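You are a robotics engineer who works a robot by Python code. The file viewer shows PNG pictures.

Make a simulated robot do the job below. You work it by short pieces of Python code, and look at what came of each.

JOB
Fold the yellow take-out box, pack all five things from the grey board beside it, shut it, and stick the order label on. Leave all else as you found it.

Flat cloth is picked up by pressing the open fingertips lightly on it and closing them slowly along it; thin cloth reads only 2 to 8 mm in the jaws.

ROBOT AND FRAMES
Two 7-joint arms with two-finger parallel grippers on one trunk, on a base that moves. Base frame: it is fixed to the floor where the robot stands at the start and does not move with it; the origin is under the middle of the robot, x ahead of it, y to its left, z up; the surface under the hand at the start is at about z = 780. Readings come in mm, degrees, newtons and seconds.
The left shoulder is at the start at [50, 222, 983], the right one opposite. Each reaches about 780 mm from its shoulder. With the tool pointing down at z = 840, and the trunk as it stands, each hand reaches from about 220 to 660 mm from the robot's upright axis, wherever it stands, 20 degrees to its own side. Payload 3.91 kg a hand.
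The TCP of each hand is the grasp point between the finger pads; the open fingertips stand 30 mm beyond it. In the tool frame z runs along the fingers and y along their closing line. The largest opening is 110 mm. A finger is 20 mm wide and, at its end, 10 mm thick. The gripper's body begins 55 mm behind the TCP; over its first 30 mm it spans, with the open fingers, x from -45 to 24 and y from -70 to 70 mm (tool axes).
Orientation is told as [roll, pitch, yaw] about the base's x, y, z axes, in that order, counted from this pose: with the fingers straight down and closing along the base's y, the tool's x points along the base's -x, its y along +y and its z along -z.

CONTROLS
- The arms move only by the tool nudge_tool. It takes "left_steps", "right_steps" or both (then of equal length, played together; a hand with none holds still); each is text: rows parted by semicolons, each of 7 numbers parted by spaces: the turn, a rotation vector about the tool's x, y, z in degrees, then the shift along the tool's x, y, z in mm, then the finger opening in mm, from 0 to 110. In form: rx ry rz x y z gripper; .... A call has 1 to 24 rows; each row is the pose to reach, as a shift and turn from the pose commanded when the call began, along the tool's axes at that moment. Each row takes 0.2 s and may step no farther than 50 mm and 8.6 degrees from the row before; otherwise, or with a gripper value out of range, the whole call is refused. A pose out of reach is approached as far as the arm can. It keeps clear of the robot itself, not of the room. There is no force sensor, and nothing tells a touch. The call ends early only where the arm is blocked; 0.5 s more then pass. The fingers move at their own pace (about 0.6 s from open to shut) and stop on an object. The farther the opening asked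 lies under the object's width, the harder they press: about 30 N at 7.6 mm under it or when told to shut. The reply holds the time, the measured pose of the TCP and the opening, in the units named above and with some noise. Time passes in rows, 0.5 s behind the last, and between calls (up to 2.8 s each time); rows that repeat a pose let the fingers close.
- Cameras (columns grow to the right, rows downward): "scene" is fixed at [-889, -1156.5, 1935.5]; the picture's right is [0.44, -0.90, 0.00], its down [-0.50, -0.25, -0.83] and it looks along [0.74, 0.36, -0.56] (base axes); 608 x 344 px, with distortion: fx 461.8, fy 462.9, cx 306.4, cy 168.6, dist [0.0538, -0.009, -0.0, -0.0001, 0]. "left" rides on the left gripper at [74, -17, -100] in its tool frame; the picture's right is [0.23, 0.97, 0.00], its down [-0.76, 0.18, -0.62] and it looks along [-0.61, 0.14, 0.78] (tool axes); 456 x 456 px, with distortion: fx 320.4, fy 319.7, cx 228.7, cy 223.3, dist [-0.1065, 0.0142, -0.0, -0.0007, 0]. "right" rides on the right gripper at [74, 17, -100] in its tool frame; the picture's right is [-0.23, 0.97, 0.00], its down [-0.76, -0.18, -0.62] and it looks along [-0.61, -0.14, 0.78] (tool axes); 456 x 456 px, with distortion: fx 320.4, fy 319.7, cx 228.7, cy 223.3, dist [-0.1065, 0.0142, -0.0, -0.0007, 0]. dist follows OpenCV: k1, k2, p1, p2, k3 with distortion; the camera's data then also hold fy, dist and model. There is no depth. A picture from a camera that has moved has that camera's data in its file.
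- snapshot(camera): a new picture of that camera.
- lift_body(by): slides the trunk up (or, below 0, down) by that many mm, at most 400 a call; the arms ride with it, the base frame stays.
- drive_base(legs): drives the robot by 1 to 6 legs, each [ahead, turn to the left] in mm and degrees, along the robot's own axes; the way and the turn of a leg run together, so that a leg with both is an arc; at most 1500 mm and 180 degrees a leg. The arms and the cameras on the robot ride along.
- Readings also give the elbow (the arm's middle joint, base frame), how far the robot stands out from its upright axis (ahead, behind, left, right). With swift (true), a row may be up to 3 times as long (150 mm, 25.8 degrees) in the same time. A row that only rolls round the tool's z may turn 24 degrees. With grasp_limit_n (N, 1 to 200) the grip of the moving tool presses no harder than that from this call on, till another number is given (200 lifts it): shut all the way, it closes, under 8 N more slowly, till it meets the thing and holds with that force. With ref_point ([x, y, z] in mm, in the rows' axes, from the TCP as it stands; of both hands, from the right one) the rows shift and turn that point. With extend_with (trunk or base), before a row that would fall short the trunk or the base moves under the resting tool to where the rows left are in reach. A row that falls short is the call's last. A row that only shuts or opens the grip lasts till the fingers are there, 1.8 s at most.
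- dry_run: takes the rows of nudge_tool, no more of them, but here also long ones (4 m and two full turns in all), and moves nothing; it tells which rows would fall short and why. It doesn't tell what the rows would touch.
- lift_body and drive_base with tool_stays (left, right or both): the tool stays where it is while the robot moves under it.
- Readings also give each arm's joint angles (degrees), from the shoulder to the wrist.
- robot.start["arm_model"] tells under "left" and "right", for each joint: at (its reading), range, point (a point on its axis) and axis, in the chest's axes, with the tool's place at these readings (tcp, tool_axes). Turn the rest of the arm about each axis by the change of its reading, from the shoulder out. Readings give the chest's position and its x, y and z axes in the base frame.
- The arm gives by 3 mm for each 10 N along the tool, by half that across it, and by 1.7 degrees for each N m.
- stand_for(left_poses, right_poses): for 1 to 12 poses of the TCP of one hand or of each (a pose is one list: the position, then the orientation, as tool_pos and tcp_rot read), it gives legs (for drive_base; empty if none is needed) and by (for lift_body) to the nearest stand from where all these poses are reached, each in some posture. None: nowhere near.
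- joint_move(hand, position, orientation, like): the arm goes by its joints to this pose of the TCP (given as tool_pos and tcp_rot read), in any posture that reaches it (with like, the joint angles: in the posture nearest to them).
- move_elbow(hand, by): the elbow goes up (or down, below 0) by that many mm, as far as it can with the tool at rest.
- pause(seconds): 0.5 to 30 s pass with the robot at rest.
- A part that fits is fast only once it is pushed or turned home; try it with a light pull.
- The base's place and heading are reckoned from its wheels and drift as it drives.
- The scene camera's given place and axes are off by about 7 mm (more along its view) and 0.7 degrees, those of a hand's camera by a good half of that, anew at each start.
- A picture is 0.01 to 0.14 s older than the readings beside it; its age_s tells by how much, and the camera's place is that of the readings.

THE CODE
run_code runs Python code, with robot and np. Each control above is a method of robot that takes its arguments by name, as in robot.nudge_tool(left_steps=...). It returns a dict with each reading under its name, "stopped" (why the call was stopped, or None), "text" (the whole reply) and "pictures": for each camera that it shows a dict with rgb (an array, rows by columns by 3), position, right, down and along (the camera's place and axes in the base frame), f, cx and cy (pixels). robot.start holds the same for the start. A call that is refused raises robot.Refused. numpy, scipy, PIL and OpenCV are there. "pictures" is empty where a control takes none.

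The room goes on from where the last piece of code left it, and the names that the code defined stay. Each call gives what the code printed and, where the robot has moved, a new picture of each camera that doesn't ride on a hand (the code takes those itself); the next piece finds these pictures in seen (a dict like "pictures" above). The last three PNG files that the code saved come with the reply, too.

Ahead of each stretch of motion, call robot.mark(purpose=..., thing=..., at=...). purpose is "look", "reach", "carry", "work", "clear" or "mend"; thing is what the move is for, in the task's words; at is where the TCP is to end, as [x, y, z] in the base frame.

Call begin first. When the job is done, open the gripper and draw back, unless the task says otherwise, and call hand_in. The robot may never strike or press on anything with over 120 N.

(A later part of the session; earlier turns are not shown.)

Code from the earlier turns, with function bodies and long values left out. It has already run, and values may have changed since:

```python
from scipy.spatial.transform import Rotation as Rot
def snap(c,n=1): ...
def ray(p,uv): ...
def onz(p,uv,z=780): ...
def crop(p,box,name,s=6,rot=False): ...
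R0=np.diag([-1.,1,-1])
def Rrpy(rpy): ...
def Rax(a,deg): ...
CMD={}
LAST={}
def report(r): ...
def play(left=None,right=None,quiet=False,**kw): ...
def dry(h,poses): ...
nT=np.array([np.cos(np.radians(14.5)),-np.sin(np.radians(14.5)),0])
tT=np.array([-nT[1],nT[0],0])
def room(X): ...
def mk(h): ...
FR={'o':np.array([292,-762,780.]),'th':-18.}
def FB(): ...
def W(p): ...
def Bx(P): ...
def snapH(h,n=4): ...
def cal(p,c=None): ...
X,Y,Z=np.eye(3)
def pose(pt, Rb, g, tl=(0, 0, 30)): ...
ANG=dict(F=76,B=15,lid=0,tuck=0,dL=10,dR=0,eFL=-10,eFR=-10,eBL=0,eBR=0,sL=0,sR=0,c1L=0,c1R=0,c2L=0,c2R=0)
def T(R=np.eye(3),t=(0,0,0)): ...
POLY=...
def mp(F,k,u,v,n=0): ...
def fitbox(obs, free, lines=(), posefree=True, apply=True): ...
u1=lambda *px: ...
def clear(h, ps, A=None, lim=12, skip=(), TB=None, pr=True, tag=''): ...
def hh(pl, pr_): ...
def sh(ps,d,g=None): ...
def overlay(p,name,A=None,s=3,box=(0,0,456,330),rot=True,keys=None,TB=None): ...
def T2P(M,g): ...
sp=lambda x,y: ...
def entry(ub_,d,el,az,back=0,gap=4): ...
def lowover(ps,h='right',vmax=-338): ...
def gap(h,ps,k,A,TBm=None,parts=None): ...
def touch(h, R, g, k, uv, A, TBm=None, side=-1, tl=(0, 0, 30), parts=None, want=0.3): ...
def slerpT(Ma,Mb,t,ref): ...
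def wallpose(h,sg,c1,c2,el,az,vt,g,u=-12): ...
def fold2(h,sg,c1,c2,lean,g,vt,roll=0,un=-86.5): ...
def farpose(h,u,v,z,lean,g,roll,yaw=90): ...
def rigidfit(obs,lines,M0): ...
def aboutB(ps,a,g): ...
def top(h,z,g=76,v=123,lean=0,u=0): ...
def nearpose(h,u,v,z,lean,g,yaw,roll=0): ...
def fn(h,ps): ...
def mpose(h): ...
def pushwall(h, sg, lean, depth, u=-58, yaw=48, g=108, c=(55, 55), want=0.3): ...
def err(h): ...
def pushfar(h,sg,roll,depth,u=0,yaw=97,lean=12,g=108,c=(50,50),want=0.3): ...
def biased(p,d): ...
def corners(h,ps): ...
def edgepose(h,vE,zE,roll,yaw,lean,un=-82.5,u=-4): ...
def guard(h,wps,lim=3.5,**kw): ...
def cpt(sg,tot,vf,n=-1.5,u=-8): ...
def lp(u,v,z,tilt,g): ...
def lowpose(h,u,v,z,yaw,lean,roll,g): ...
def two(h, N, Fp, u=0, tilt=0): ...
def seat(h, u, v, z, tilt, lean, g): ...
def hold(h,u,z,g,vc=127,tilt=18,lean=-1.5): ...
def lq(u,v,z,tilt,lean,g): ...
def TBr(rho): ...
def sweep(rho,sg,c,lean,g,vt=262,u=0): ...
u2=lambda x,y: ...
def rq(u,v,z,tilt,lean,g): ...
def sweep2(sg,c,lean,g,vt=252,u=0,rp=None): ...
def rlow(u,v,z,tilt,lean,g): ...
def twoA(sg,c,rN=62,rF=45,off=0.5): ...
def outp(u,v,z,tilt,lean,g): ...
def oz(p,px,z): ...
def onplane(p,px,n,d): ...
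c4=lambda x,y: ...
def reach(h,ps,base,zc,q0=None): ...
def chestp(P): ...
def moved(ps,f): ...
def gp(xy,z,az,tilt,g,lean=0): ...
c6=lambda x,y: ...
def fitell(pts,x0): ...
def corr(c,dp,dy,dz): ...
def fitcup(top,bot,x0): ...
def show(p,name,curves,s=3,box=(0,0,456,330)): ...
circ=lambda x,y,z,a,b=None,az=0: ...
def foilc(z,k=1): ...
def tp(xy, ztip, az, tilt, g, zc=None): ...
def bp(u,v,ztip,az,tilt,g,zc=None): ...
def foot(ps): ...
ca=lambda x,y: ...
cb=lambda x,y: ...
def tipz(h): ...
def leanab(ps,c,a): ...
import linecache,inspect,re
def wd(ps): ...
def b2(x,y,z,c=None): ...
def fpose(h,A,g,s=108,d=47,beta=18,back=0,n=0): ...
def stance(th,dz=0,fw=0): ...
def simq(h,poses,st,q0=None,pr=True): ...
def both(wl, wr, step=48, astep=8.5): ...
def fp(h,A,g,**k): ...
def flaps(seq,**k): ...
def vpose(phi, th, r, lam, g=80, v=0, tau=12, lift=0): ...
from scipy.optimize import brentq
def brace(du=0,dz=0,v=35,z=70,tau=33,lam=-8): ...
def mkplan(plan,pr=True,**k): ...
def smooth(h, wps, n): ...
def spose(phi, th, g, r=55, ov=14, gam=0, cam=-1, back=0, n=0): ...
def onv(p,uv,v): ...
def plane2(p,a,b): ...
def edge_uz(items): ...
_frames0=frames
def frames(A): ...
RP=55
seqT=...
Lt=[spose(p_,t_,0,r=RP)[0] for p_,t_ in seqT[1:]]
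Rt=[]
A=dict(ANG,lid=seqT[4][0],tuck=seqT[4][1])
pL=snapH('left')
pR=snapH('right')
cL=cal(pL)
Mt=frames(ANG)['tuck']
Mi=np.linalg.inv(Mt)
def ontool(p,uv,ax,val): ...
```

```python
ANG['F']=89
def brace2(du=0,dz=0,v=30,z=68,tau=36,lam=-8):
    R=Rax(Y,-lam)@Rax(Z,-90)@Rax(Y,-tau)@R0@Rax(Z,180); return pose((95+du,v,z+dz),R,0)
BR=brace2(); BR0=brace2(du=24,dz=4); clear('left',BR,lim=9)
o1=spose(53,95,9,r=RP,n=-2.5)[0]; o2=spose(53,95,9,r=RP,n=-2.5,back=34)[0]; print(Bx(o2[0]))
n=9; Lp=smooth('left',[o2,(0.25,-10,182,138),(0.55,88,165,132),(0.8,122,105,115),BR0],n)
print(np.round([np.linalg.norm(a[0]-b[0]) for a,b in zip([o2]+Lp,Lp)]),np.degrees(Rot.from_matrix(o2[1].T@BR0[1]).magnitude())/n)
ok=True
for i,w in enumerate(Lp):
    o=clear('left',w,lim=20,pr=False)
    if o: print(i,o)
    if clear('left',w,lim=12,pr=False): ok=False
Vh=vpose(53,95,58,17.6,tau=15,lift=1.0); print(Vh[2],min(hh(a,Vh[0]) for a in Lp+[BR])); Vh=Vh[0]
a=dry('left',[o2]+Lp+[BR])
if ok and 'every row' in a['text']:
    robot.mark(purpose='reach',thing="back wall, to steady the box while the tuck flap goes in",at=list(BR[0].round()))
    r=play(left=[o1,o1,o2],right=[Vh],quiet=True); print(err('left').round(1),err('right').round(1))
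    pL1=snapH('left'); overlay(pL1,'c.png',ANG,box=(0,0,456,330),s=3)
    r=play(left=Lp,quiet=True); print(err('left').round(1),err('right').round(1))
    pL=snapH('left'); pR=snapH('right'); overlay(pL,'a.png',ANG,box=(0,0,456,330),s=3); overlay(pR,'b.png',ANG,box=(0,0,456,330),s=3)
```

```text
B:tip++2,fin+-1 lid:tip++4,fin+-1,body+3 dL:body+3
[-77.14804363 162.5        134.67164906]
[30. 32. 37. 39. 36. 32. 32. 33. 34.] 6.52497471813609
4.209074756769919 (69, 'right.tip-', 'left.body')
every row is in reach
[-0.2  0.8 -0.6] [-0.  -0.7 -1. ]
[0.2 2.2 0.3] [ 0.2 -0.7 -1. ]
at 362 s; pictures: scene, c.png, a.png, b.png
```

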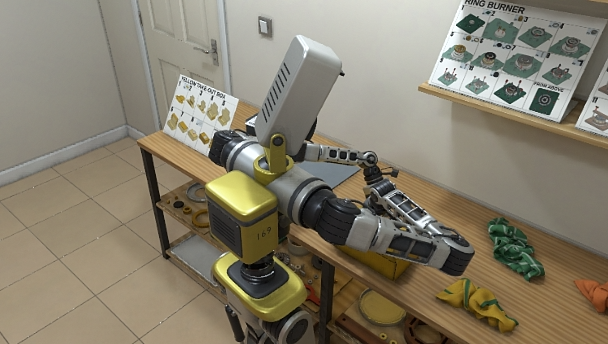

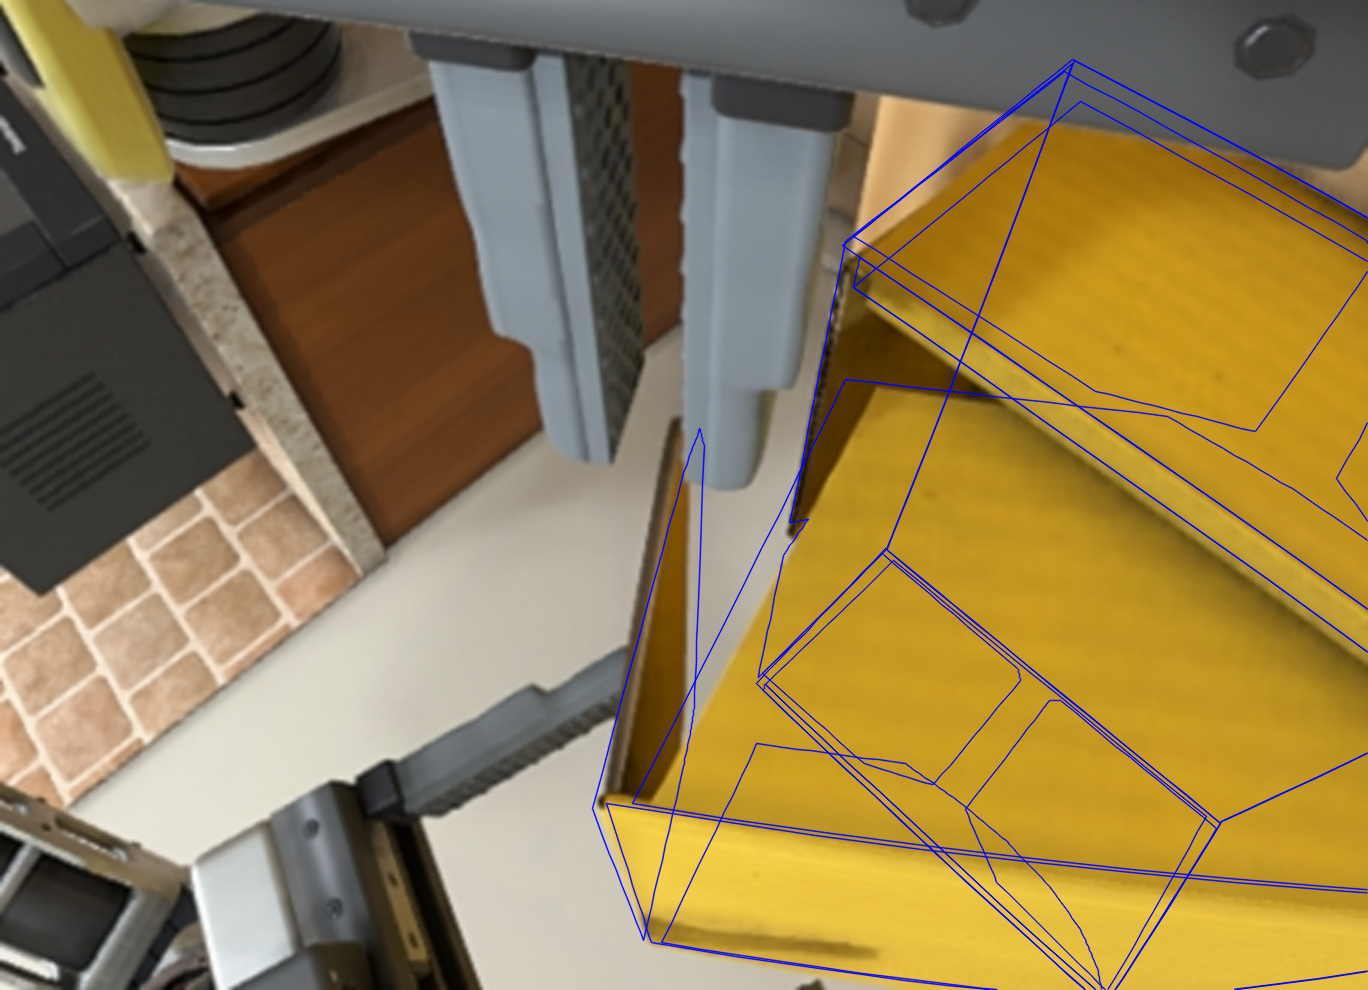

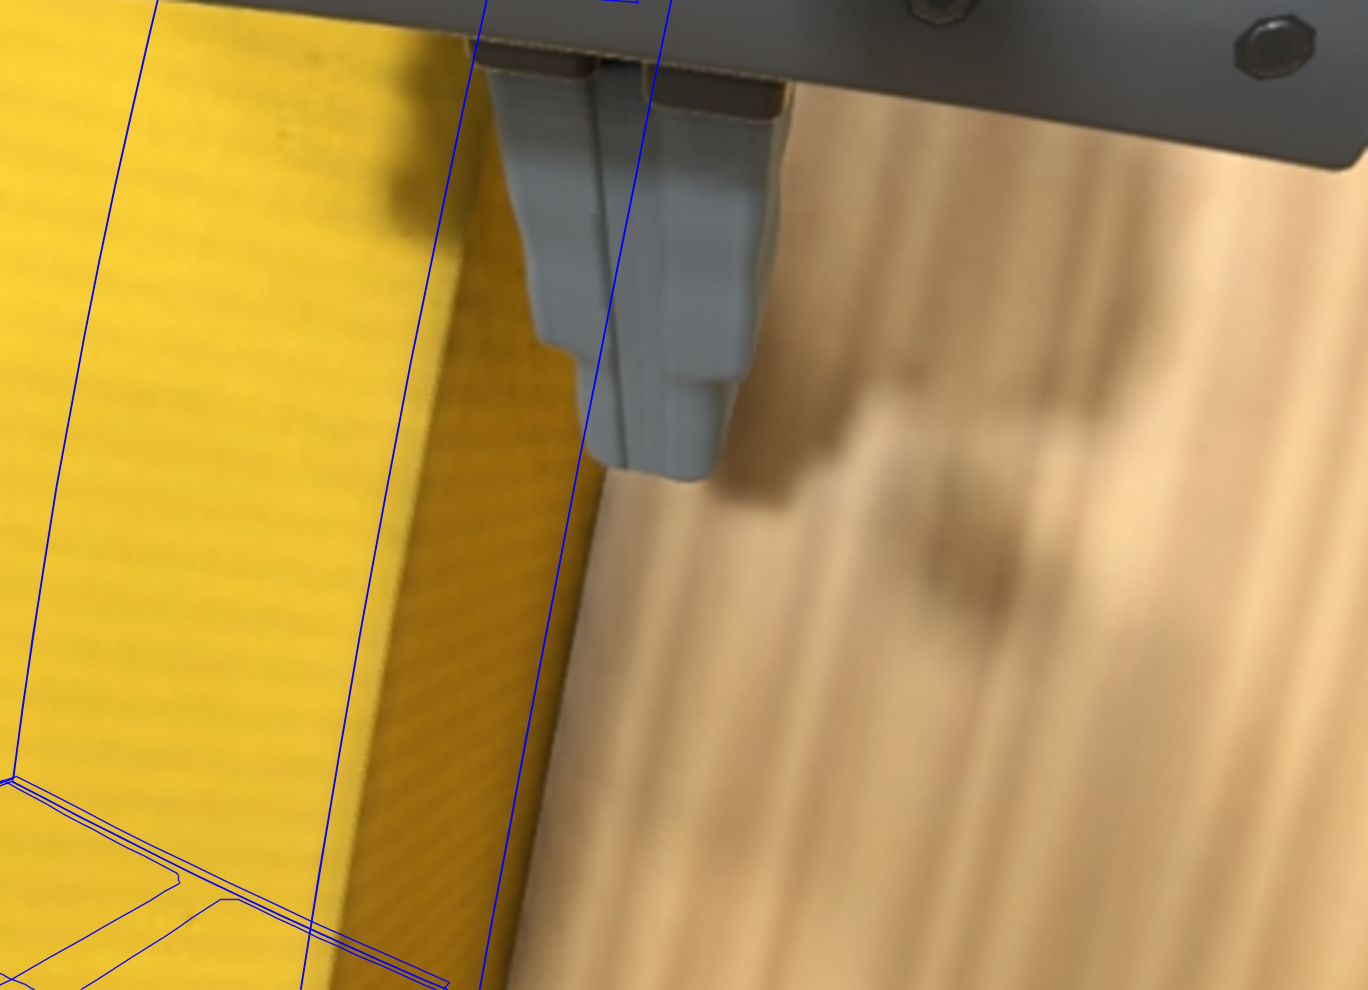

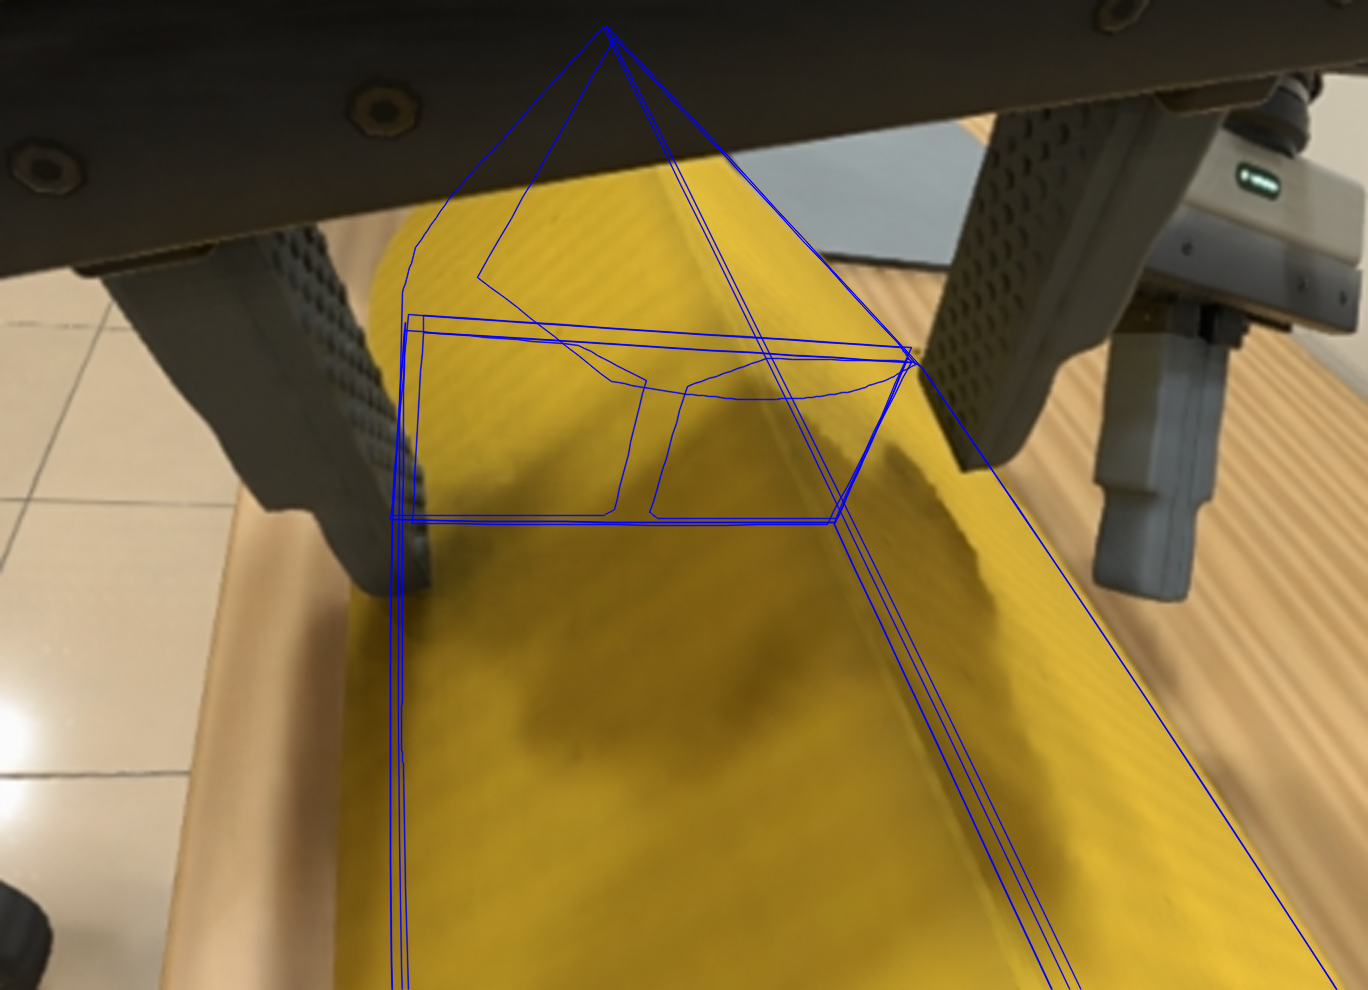

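```python
print('tip edge',edge_uz([(pR,u1(368,320)),(pR,u1(335,950)),(pL1,u1(687,500)),(pL1,u1(683,700))]))
K=onv(pL1,u1(606,800),117); print('K',K.round(1),'model',mp(frames(ANG),'tuck',321,0,0).round(1))
for x,y,v in ((620,700,110.5),(652,545,110.5),(675,425,99)): print(onv(pL1,u1(x,y),v).round(1))
cL=cal(pL1)
for x,y in ((845,275),(820,400),(795,525)): print('F top',Bx(onz(cL,u1(x,y),780+82.5)[0]).round(1))
cL=cal(pL); print('B foot',[Bx(onz(cL,u1(x,y),780)[0]).round(1) for x,y in ((603,480),(507,985))],'B top',[Bx(onz(cL,u1(x,y),780+84)[0]).round(1) for x,y in ((460,270),(331,985))])
for x,y in ((431,580),(420,592),(385,597),(365,590),(962,472),(990,470)): print('tips',ontool(pR,u1(x,y),0,10))
m=mpose('right'); p=Bx(m[0]); R=FB().T@m[1]; print(p.round(1),R.round(2))
for c in ((9,40,32),(-9,40,32),(9,40,30),(-9,40,30),(9,-40,30),(-9,-40,30)): print(c,(p+R@c).round(1))
```

```text
tip edge (array([-93.1, 113.9]), array([ 0.2, -0.2,  0.3, -0.3]))
K [-44.1 117.  178.3] model [-45.9   0.  180. ]
[-54.6 110.5 166.5]
[-69.7 110.5 145.4]
[-89.   99.  121.1]
F top [-81.4 118.5  82.5]
F top [-81.3  75.1  82.5]
F top [-80.9  12.2  82.5]
B foot [array([87.9,  7.8,  0. ]), array([  88. , -121.4,    0. ])] B top [array([86.9, 47.8, 84. ]), array([ 87. , -70.6,  84. ])]
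tips [10.  41.5 28.7]
tips [10.  43.8 31.9]
tips [10.  48.8 31.2]
tips [10.  50.8 27.7]
tips [ 10.  -41.   30.6]
tips [ 10.  -46.2  32.1]
[-51.3  -9.  173.6] [[ 0.07 -0.95  0.29]
 [-0.97  0.    0.26]
 [-0.25 -0.3  -0.92]]
(9, 40, 32) [-79.5  -9.2 129.9]
(-9, 40, 32) [-80.9   8.2 134.4]
(9, 40, 30) [-80.1  -9.7 131.8]
(-9, 40, 30) [-81.4   7.7 136.3]
(9, -40, 30) [ -3.8 -10.  155.7]
(-9, -40, 30) [ -5.1   7.4 160.2]
at 362 s; pictures: none, as the robot has not moved
```

```python
FR['o']=W([2.5,0,0]); ANG.update(lid=53.6,tuck=89.5)
POLY['tuck']=[(u+(4.5 if u>330 else 0),v) for u,v in POLY['tuck']]
def vp(phi,th,r_,ga=-1.0,lift=-2.0):
    lam=brentq(lambda l:vpose(phi,th,r_,l,tau=15,lift=lift)[2]-ga,-20,50); ps,A,_=vpose(phi,th,r_,lam,tau=15,lift=lift)
    print(phi,th,r_,'lam',round(lam,1),'tip',mp(frames(A),'tuck',400.5,0,-1.5)[[0,2]].round(1),Bx(ps[0]).round(1)); return ps
print(Bx(CMD['right'][0]).round(1)); _=vp(53.6,89.5,59,ga=2)
V1=[vp(53.6,95,59,1),vp(54,101,58,0),vp(55,106,57),vp(57,109,55)]
BR=brace2(du=1)
robot.mark(purpose='work',thing="fold the tuck flap in behind the front wall",at=list(V1[-1][0].round()))
r=play(left=[sh(BR,(6,0,1)),BR,BR],right=[CMD['right'],CMD['right']],quiet=True) if False else None
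r=play(left=[sh(BR,(6,0,1)),BR,BR,BR,BR,BR],right=[CMD['right'],CMD['right']]+V1,quiet=True); print(err('left').round(1),err('right').round(1))
ANG.update(lid=57,tuck=109); pL=snapH('left'); pR=snapH('right'); overlay(pL,'a.png',ANG,box=(0,0,456,330),s=3); overlay(pR,'b.png',ANG,box=(0,0,456,330),s=3)
```

```text
[-54.   -8.3 174.6]
53.6 89.5 59 lam 16.6 tip [-95.8 116. ] [-53.9  -8.3 173.3]
53.6 95 59 lam 15.3 tip [-89.6 111.6] [-48.2  -8.3 169.3]
54 101 58 lam 12.7 tip [-82.5 106.3] [-40.7  -8.3 164.6]
55 106 57 lam 10.5 tip [-76.5 100.8] [-34.7  -8.3 159.5]
57 109 55 lam 9.8 tip [-73.   94.1] [-31.8  -8.3 154.9]
[0.4 1.2 0.2] [0.9 1.1 1.2]
at 364 s; pictures: scene, a.png, b.png
```

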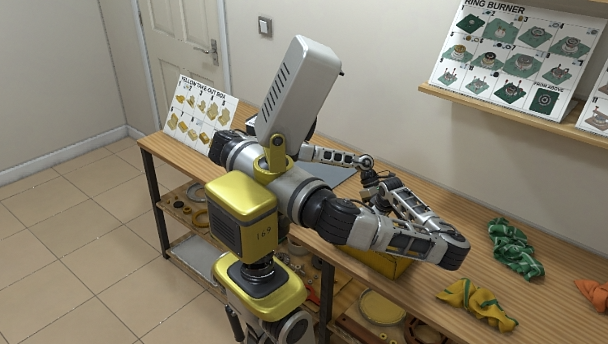

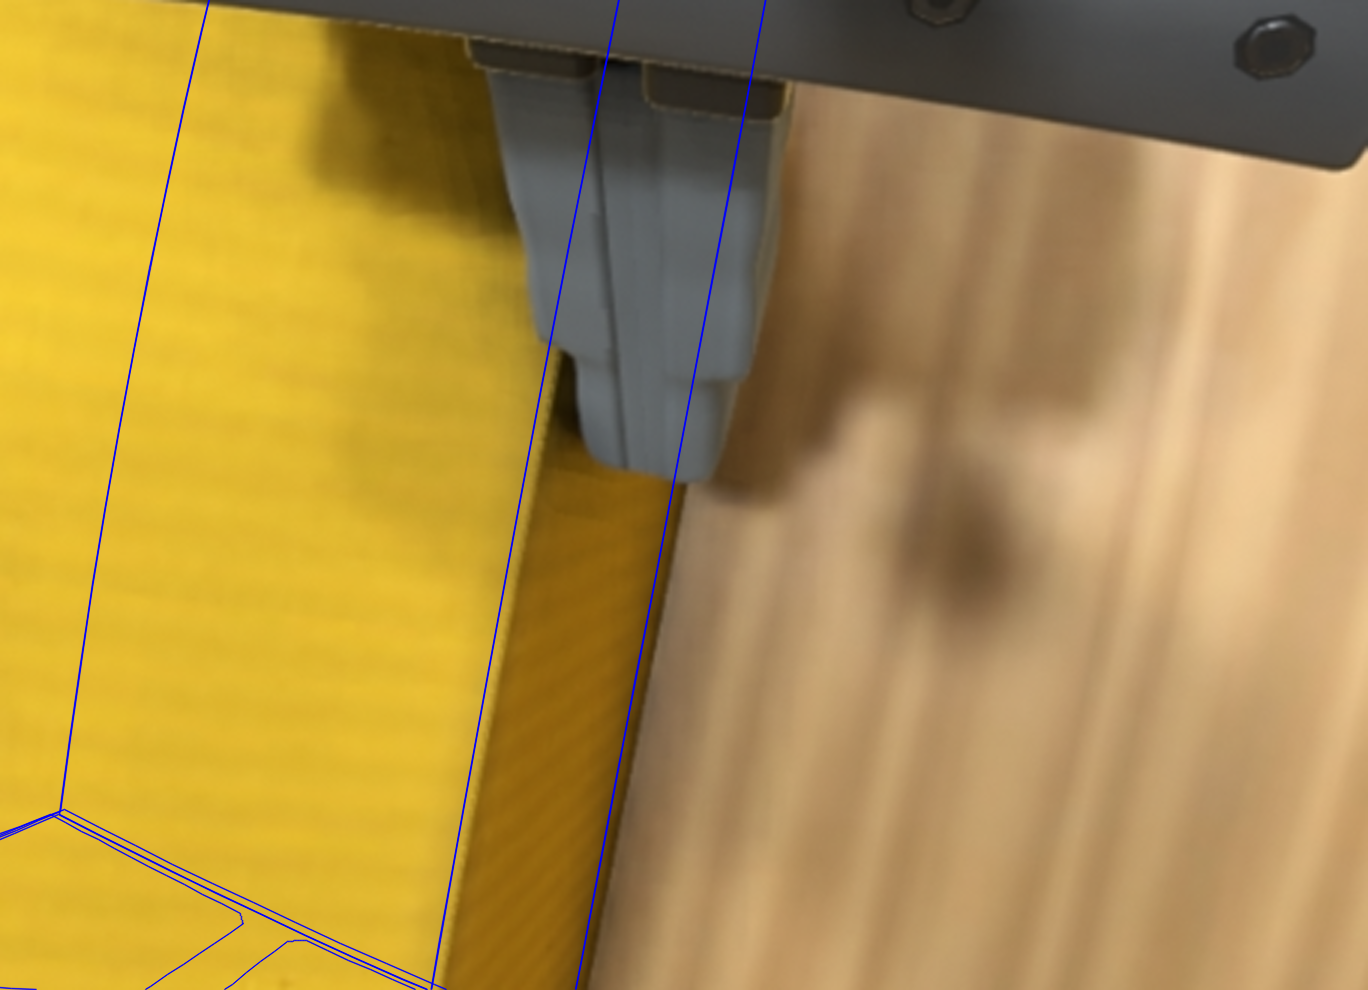

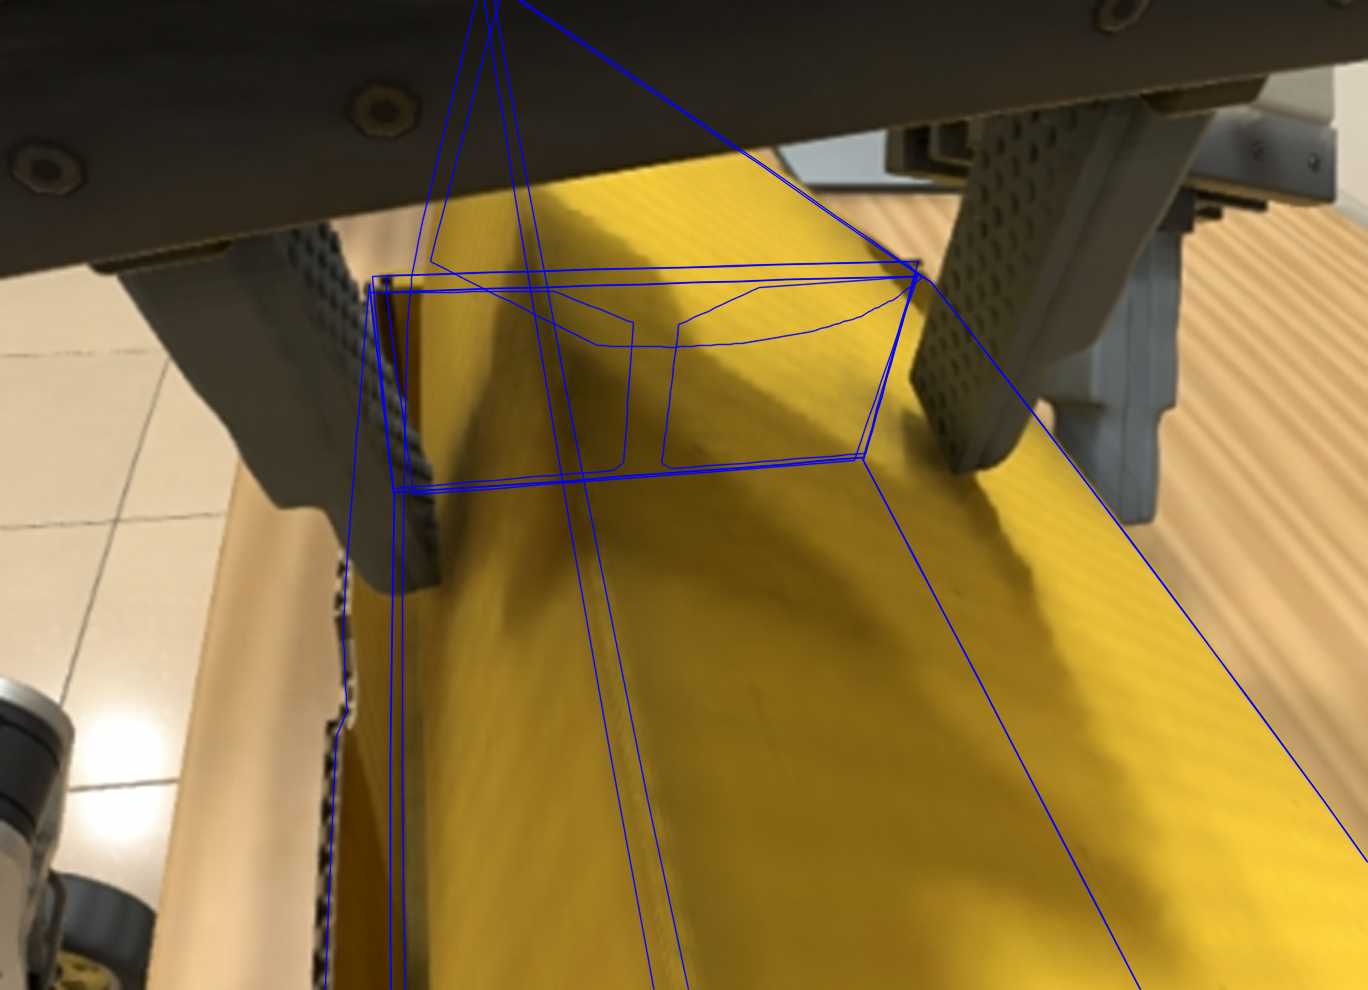

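```python
print(LAST['right_opening'])
V2=[vp(60,106,54),vp(63,104,51),vp(66,101,48),vp(69,97,43)]
r=play(right=V2,quiet=True); print(err('left').round(1),err('right').round(1),LAST['right_opening'])
ANG.update(lid=69,tuck=97); pL=snapH('left'); pR=snapH('right'); overlay(pR,'b.png',ANG,box=(0,0,456,330),s=3)
m=CMD['right']; p=Bx(m[0]); R=FB().T@m[1]; cA=p+R@[9,-40,31]; print(cA.round(1),np.linalg.norm(cA[[0,2]]-[81.5,84]))
```

```text
77.7
60 106 54 lam 12.7 tip [-77.3  87. ] [-38.   -8.3 150.4]
63 104 51 lam 13.4 tip [-80.   79.3] [-40.9  -8.3 146.2]
66 101 48 lam 14.3 tip [-83.6  71.7] [-44.4  -8.3 142.1]
69 97 43 lam 13.4 tip [-88.1  64.4] [-46.6  -8.3 138.9]
[ 0.7  1.3 -0. ] [ 3.2 -2.3  2. ] 81.4
[ -0.2  -9.  116.8] 88.03951487659072
at 365 s; pictures: scene, b.png
```

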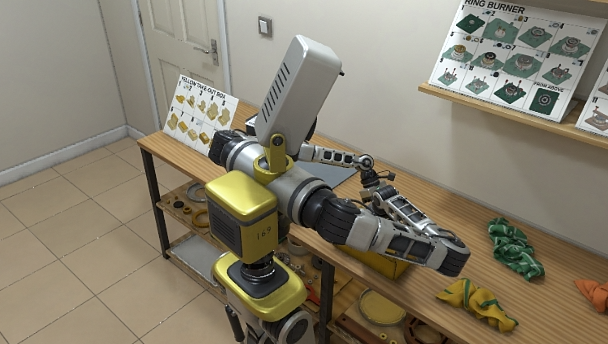

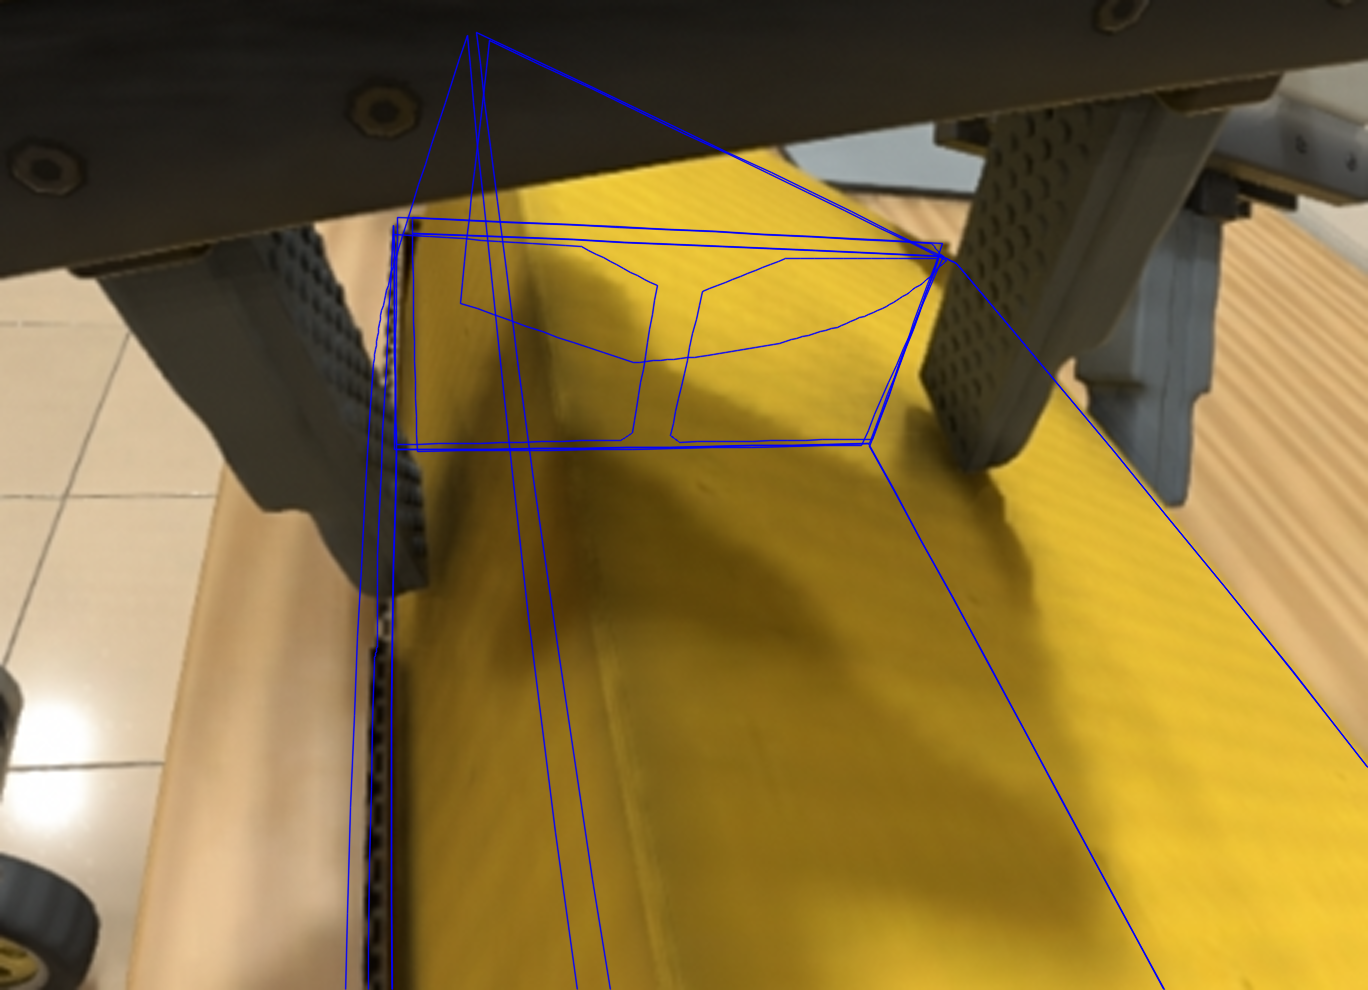

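```python
ANG.update(lid=65,tuck=101)
lines=[(pR,u1(x,y),'tuck',(321.3,-90,-1),(321.3,90,-1)) for x,y in ((522,200),(602,640),(668,985))]+[(pR,u1(x,y),'lid',(170,117.5,-1.5),(300,117.5,-1.5)) for x,y in ((778,150),(870,215))]
fitbox([],['lid'],lines,posefree=False,apply=True)
pR=snapH('right',8); q=dict(pR); q['rgb']=255*(np.clip(pR['rgb'],0,255)/255)**0.6
crop(q,(280,0,380,280),'a.png',5,True); overlay(q,'b.png',ANG,box=(0,0,456,330),s=3,keys=('F','lid','tuck')); report(LAST)
print(np.degrees(Rot.from_matrix(FB().T@Rrpy(LAST['right_tcp_rot'])@CMD['right'][1].T@FB()).as_rotvec()).round(1))
```

```text
shift [-0. -0.  0.] sd [0. 0. 0.] {'lid': (65.0, 0.3)} max res 2.7
left [422.4, -841.5, 872.0] [9.9, 35.7, 80.8] open 0.2 err [ 1.   1.1 -0. ] 0.3 q [64.1, 10.6, -82.0, 49.1, -75.7, 58.8, -57.3] elb [311.8, -511.1, 1103.3]
right [268.3, -861.2, 920.9] [-14.5, -14.8, 78.6] open 81.4 err [ 2.5 -3.   2. ] 0.7 q [61.1, 43.2, -83.3, 117.0, 57.9, -68.3, -22.1] elb [24.1, -1116.7, 1119.9]
t 365.2 stopped None chest [-71.4, -641.6, 1228.2] base [-74.1, -638.8, -20.1]
[ 0.3 -0.6  0.1]
at 365 s; pictures: a.png, b.png
```

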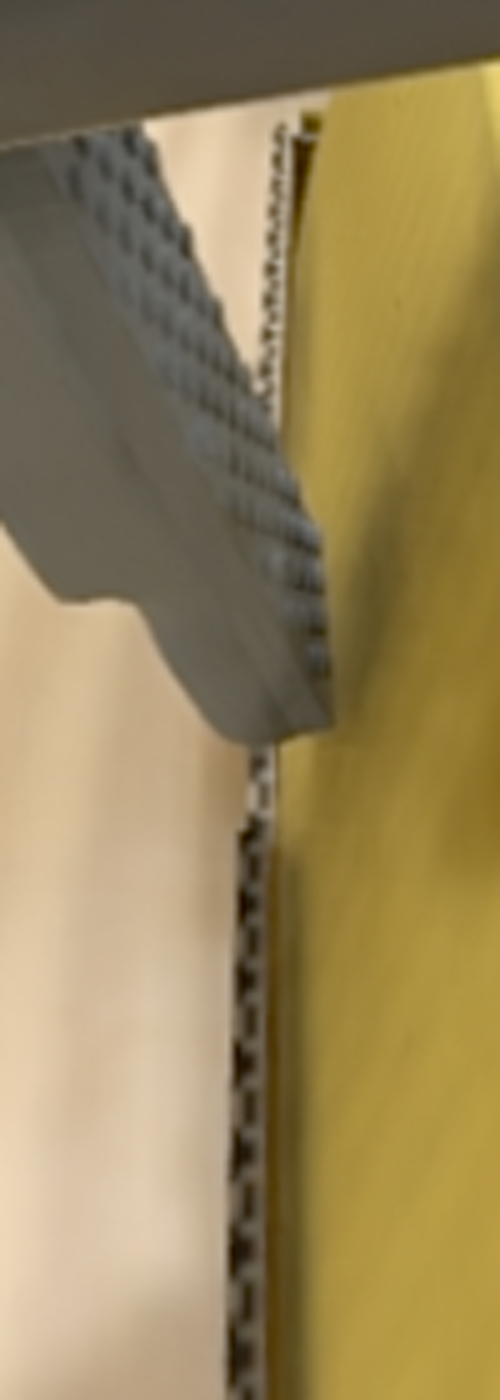

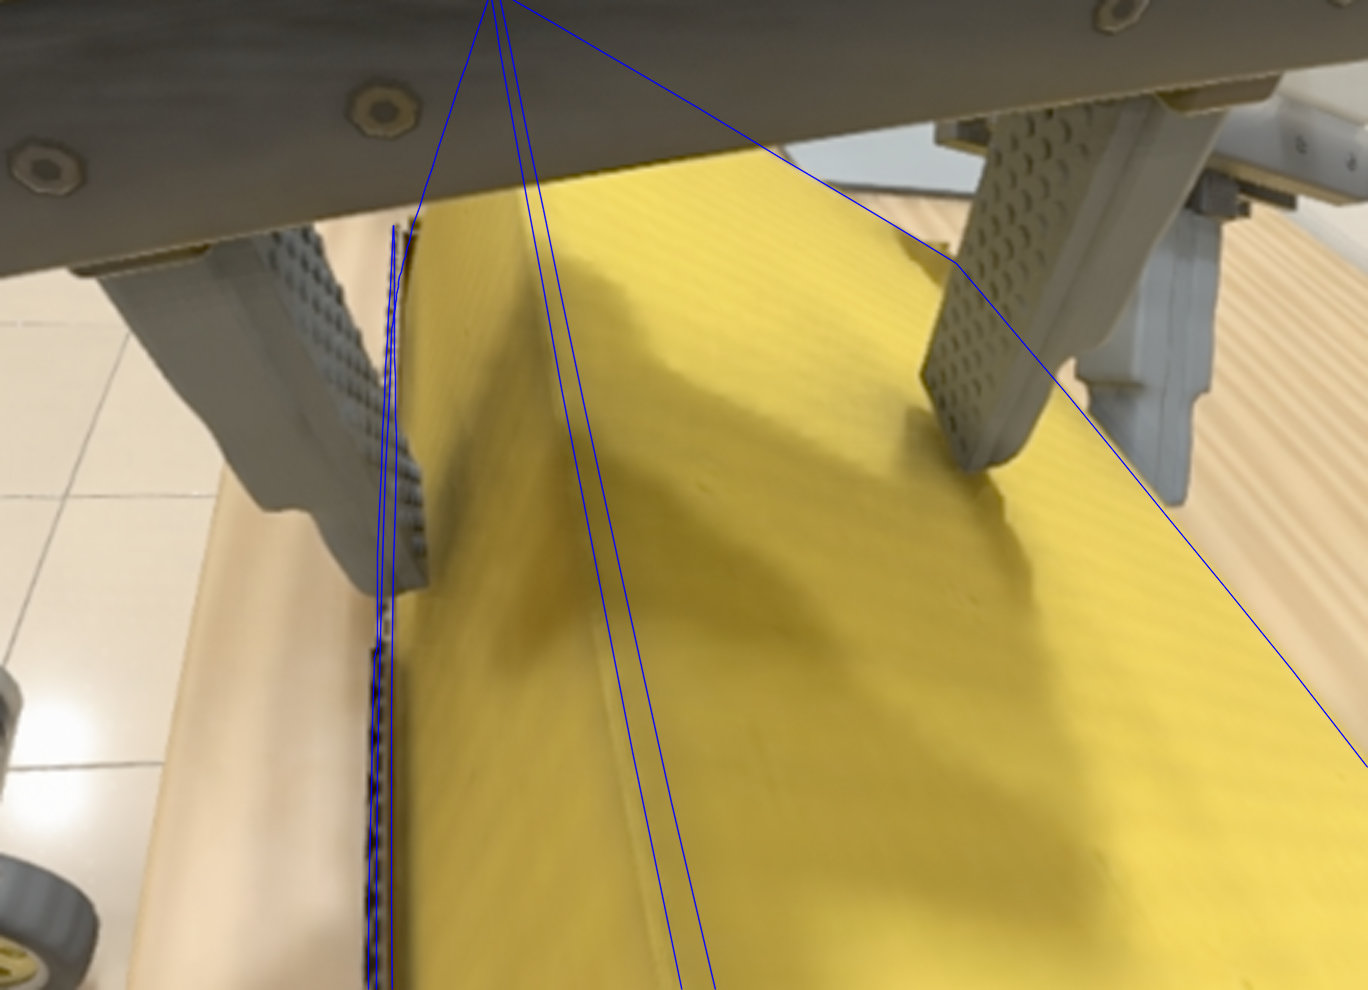

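```python
def apose(phi,lam,s=88,g=80,v=-9,n=0.0):
    R=Rax(Y,-lam)@Rax(Z,90)@Rax(Y,-15)@R0; a=np.radians(phi)
    c=np.array([81.5-s*np.sin(a)+n*np.cos(a),v,84+s*np.cos(a)+n*np.sin(a)])
    return [W(c-R@[9,-g/2,31]),FB()@R,g]
print(Bx(apose(69,13.4,n=1.3)[0]).round(1),Bx(CMD['right'][0]).round(1))
robot.mark(purpose='work',thing='press the lid shut',at=list(apose(93,-2)[0].round()))
r=play(right=[apose(74,10,s=89,n=1.3),apose(79,6,s=90,n=1.3)],quiet=True); e=err('right'); print(e.round(1),LAST['right_opening'],err('left').round(1))
if np.linalg.norm(e)<8:
    r=play(right=[apose(84,3,s=91,n=1.3),apose(89,0,s=91,n=1.3)],quiet=True); e=err('right'); print(e.round(1),LAST['right_opening'],err('left').round(1))
ANG.update(lid=85,tuck=88); pL=snapH('left'); pR=snapH('right'); overlay(pL,'a.png',ANG,box=(0,0,456,330),s=3,keys=('F','lid','tuck','B')); overlay(pR,'b.png',ANG,box=(0,0,456,330),s=3,keys=('F','lid','tuck','c1L'))
```

```text
[-46.6  -8.3 138.9] [-46.6  -8.3 138.9]
[ 3.5 -1.8  2.1] 80.0 [ 0.6  1.1 -0. ]
[ 1.5 -0.2  2.2] 80.0 [ 0.7  1.3 -0. ]
at 367 s; pictures: scene, a.png, b.png
```

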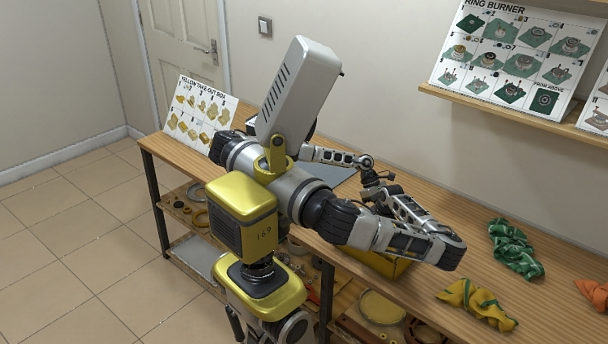

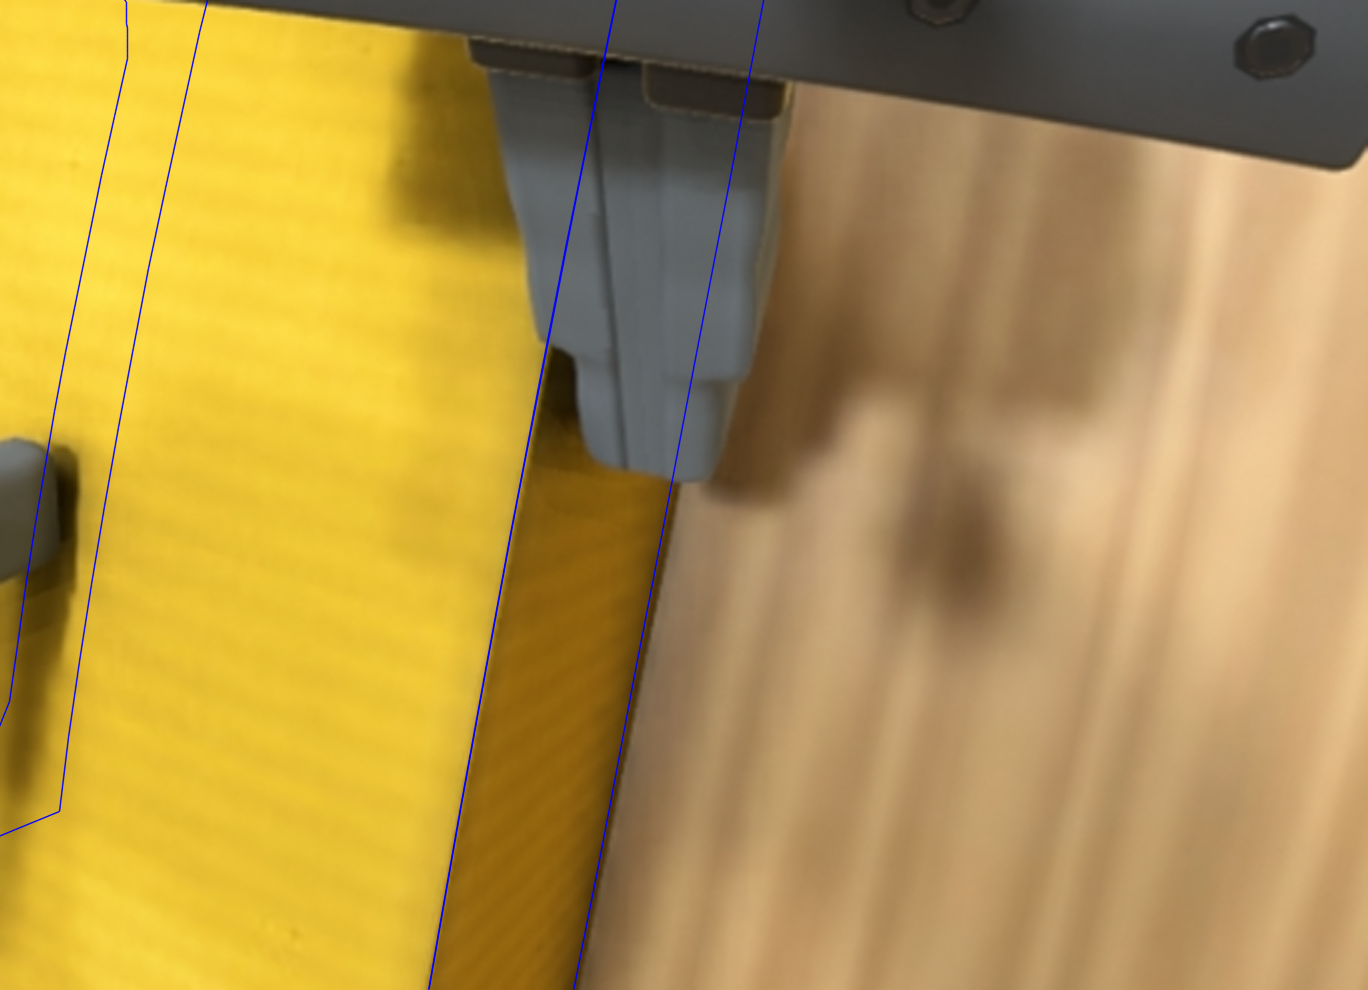

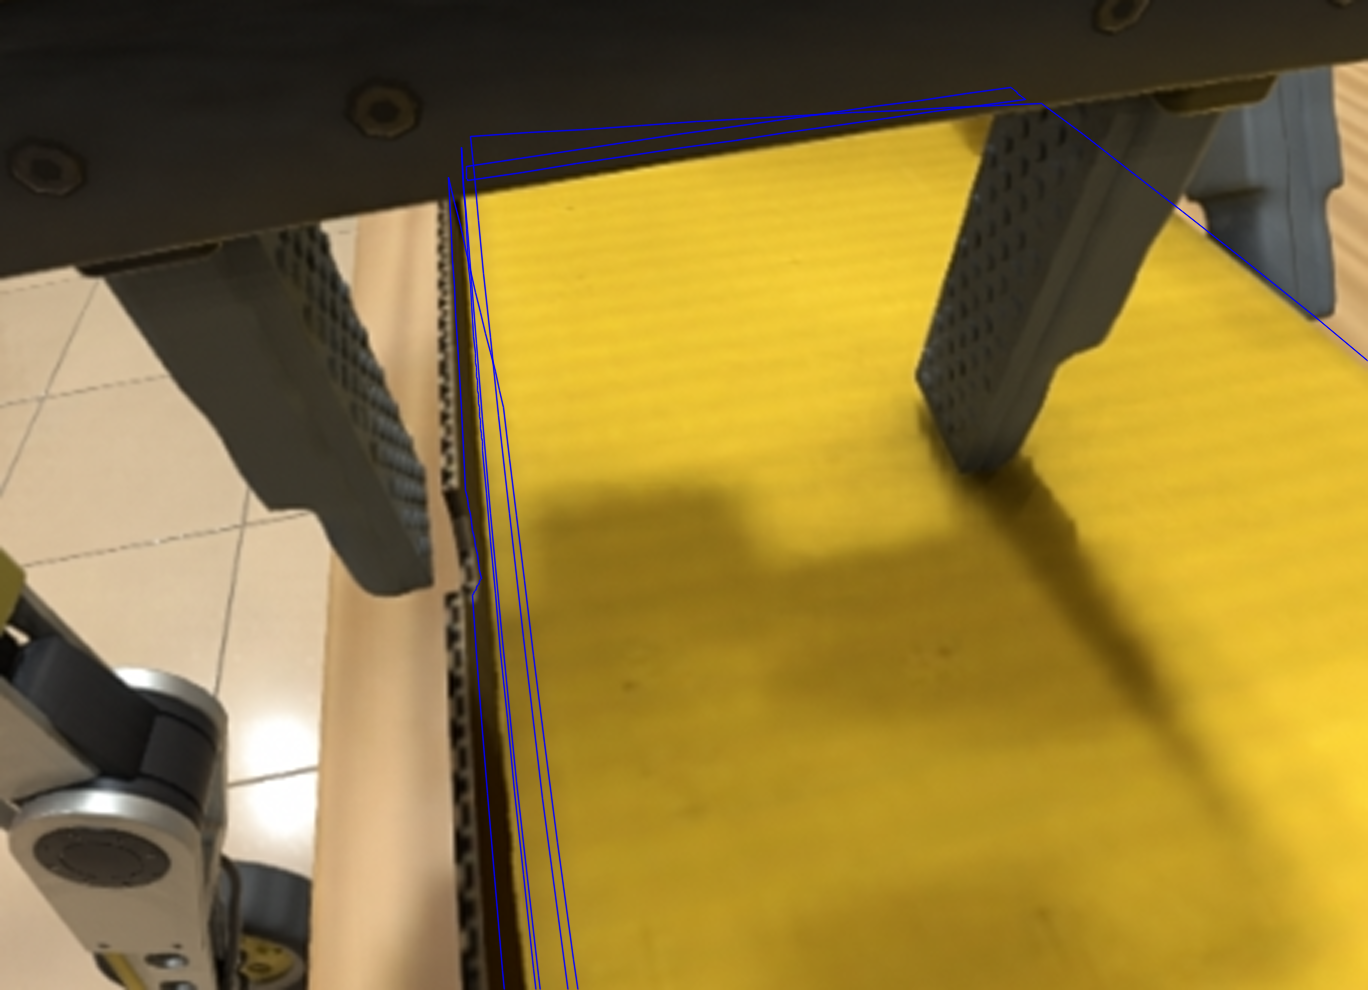

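```python
def zA():
    m=mpose('right'); return (Bx(m[0])+FB().T@m[1]@[9,-LAST['right_opening']/2,31]).round(1)
print(zA())
for ph in (92.5,95):
    r=play(right=[apose(ph,-1.5,s=91,n=1.3)],quiet=True); e=err('right'); print(ph,e.round(1),zA())
    if e[2]>5.5: break
ANG.update(lid=90,tuck=88); pR=snapH('right'); overlay(pR,'b.png',ANG,box=(0,0,456,330),s=3,keys=('F','lid','c1L'))
```

```text
[-7.7 -9.4 89.5]
92.5 [ 0.9 -1.1  1.5] [ -8.4 -10.1  83.2]
95 [ 0.9 -0.5  4. ] [-8.3 -9.7 82. ]
at 368 s; pictures: scene, b.png
```

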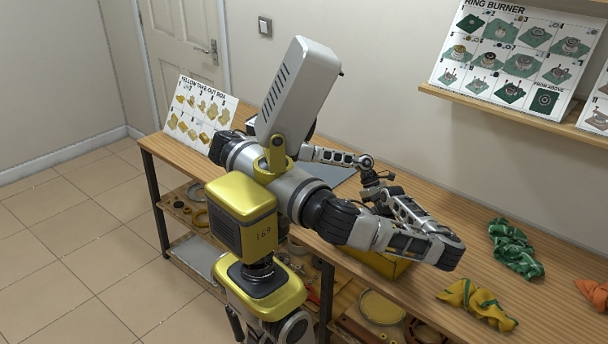

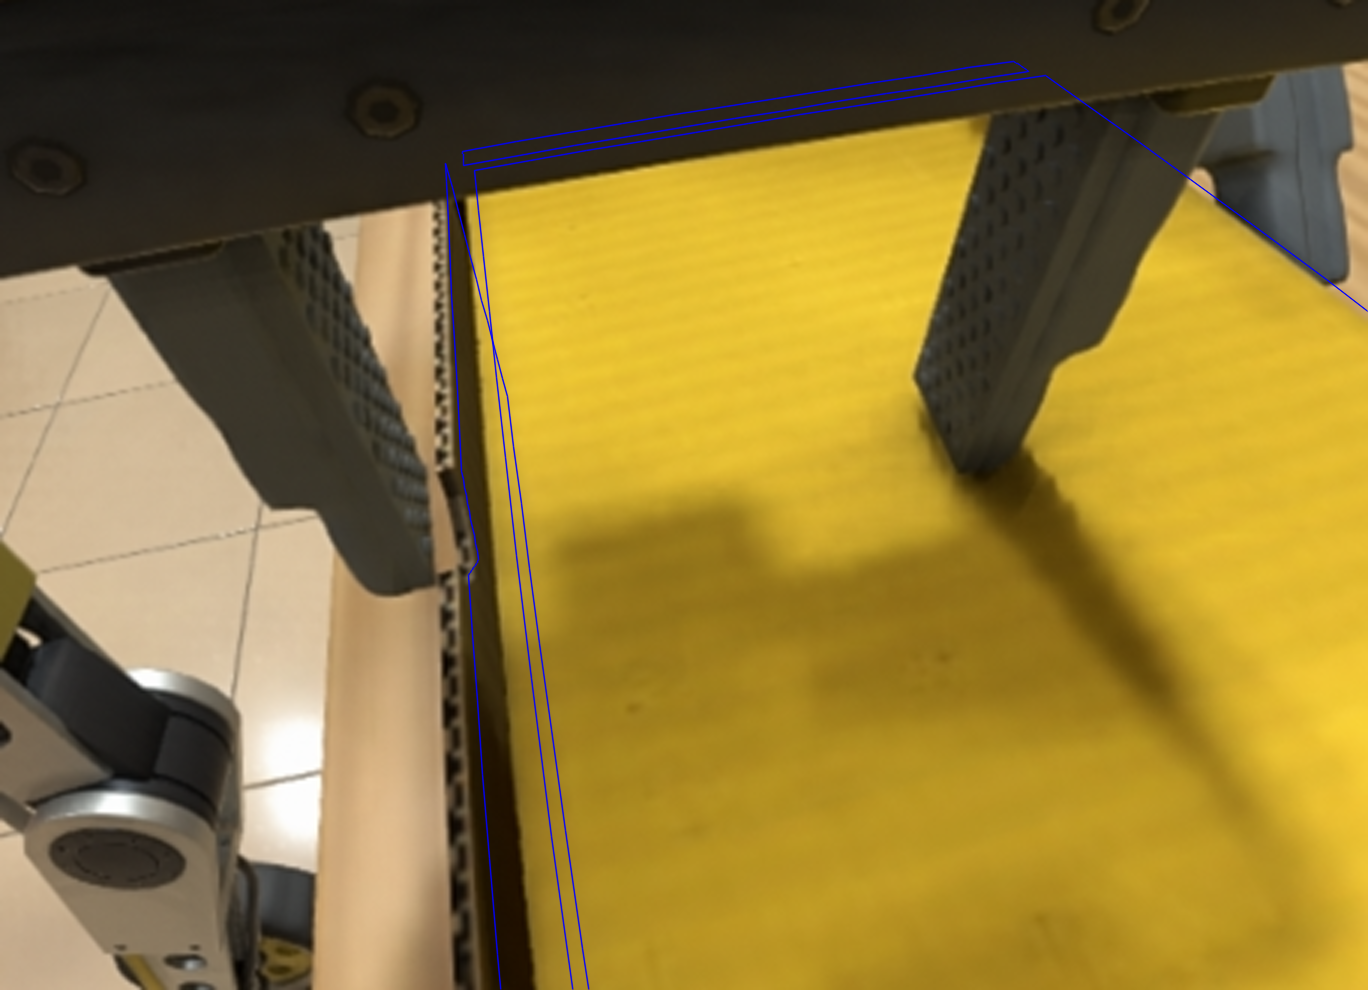

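```python
p=snap('scene',12); crop(p,(236,104,288,146),'a.png',20,False)
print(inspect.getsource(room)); print(nT,tT)
for nm,x,y,z in (('dispenser foot near',264.5,138.3,780),('foot left',246.2,132.2,780),('foot right',277,130.5,780)): 
    P=onz(p,np.array([x,y]),z)[0]; print(nm,P.round(),np.round(room(P)))
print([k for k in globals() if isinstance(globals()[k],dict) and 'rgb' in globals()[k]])
```

```text
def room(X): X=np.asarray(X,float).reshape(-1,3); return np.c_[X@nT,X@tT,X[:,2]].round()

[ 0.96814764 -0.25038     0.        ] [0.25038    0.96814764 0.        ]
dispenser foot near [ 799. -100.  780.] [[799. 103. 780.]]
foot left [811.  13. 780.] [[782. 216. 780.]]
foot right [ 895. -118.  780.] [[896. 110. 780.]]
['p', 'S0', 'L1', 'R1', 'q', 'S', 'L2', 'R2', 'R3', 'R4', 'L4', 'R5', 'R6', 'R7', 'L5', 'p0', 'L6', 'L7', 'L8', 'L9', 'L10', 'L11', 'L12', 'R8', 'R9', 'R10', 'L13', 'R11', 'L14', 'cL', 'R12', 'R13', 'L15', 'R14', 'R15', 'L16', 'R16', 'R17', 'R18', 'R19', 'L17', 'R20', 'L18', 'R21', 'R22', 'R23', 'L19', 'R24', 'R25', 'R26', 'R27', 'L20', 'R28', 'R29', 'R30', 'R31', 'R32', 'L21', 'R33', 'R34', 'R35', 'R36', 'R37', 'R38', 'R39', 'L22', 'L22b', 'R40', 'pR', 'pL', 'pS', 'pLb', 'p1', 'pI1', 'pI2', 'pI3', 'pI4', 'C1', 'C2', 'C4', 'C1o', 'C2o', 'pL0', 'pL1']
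at 368 s; pictures: a.png
```

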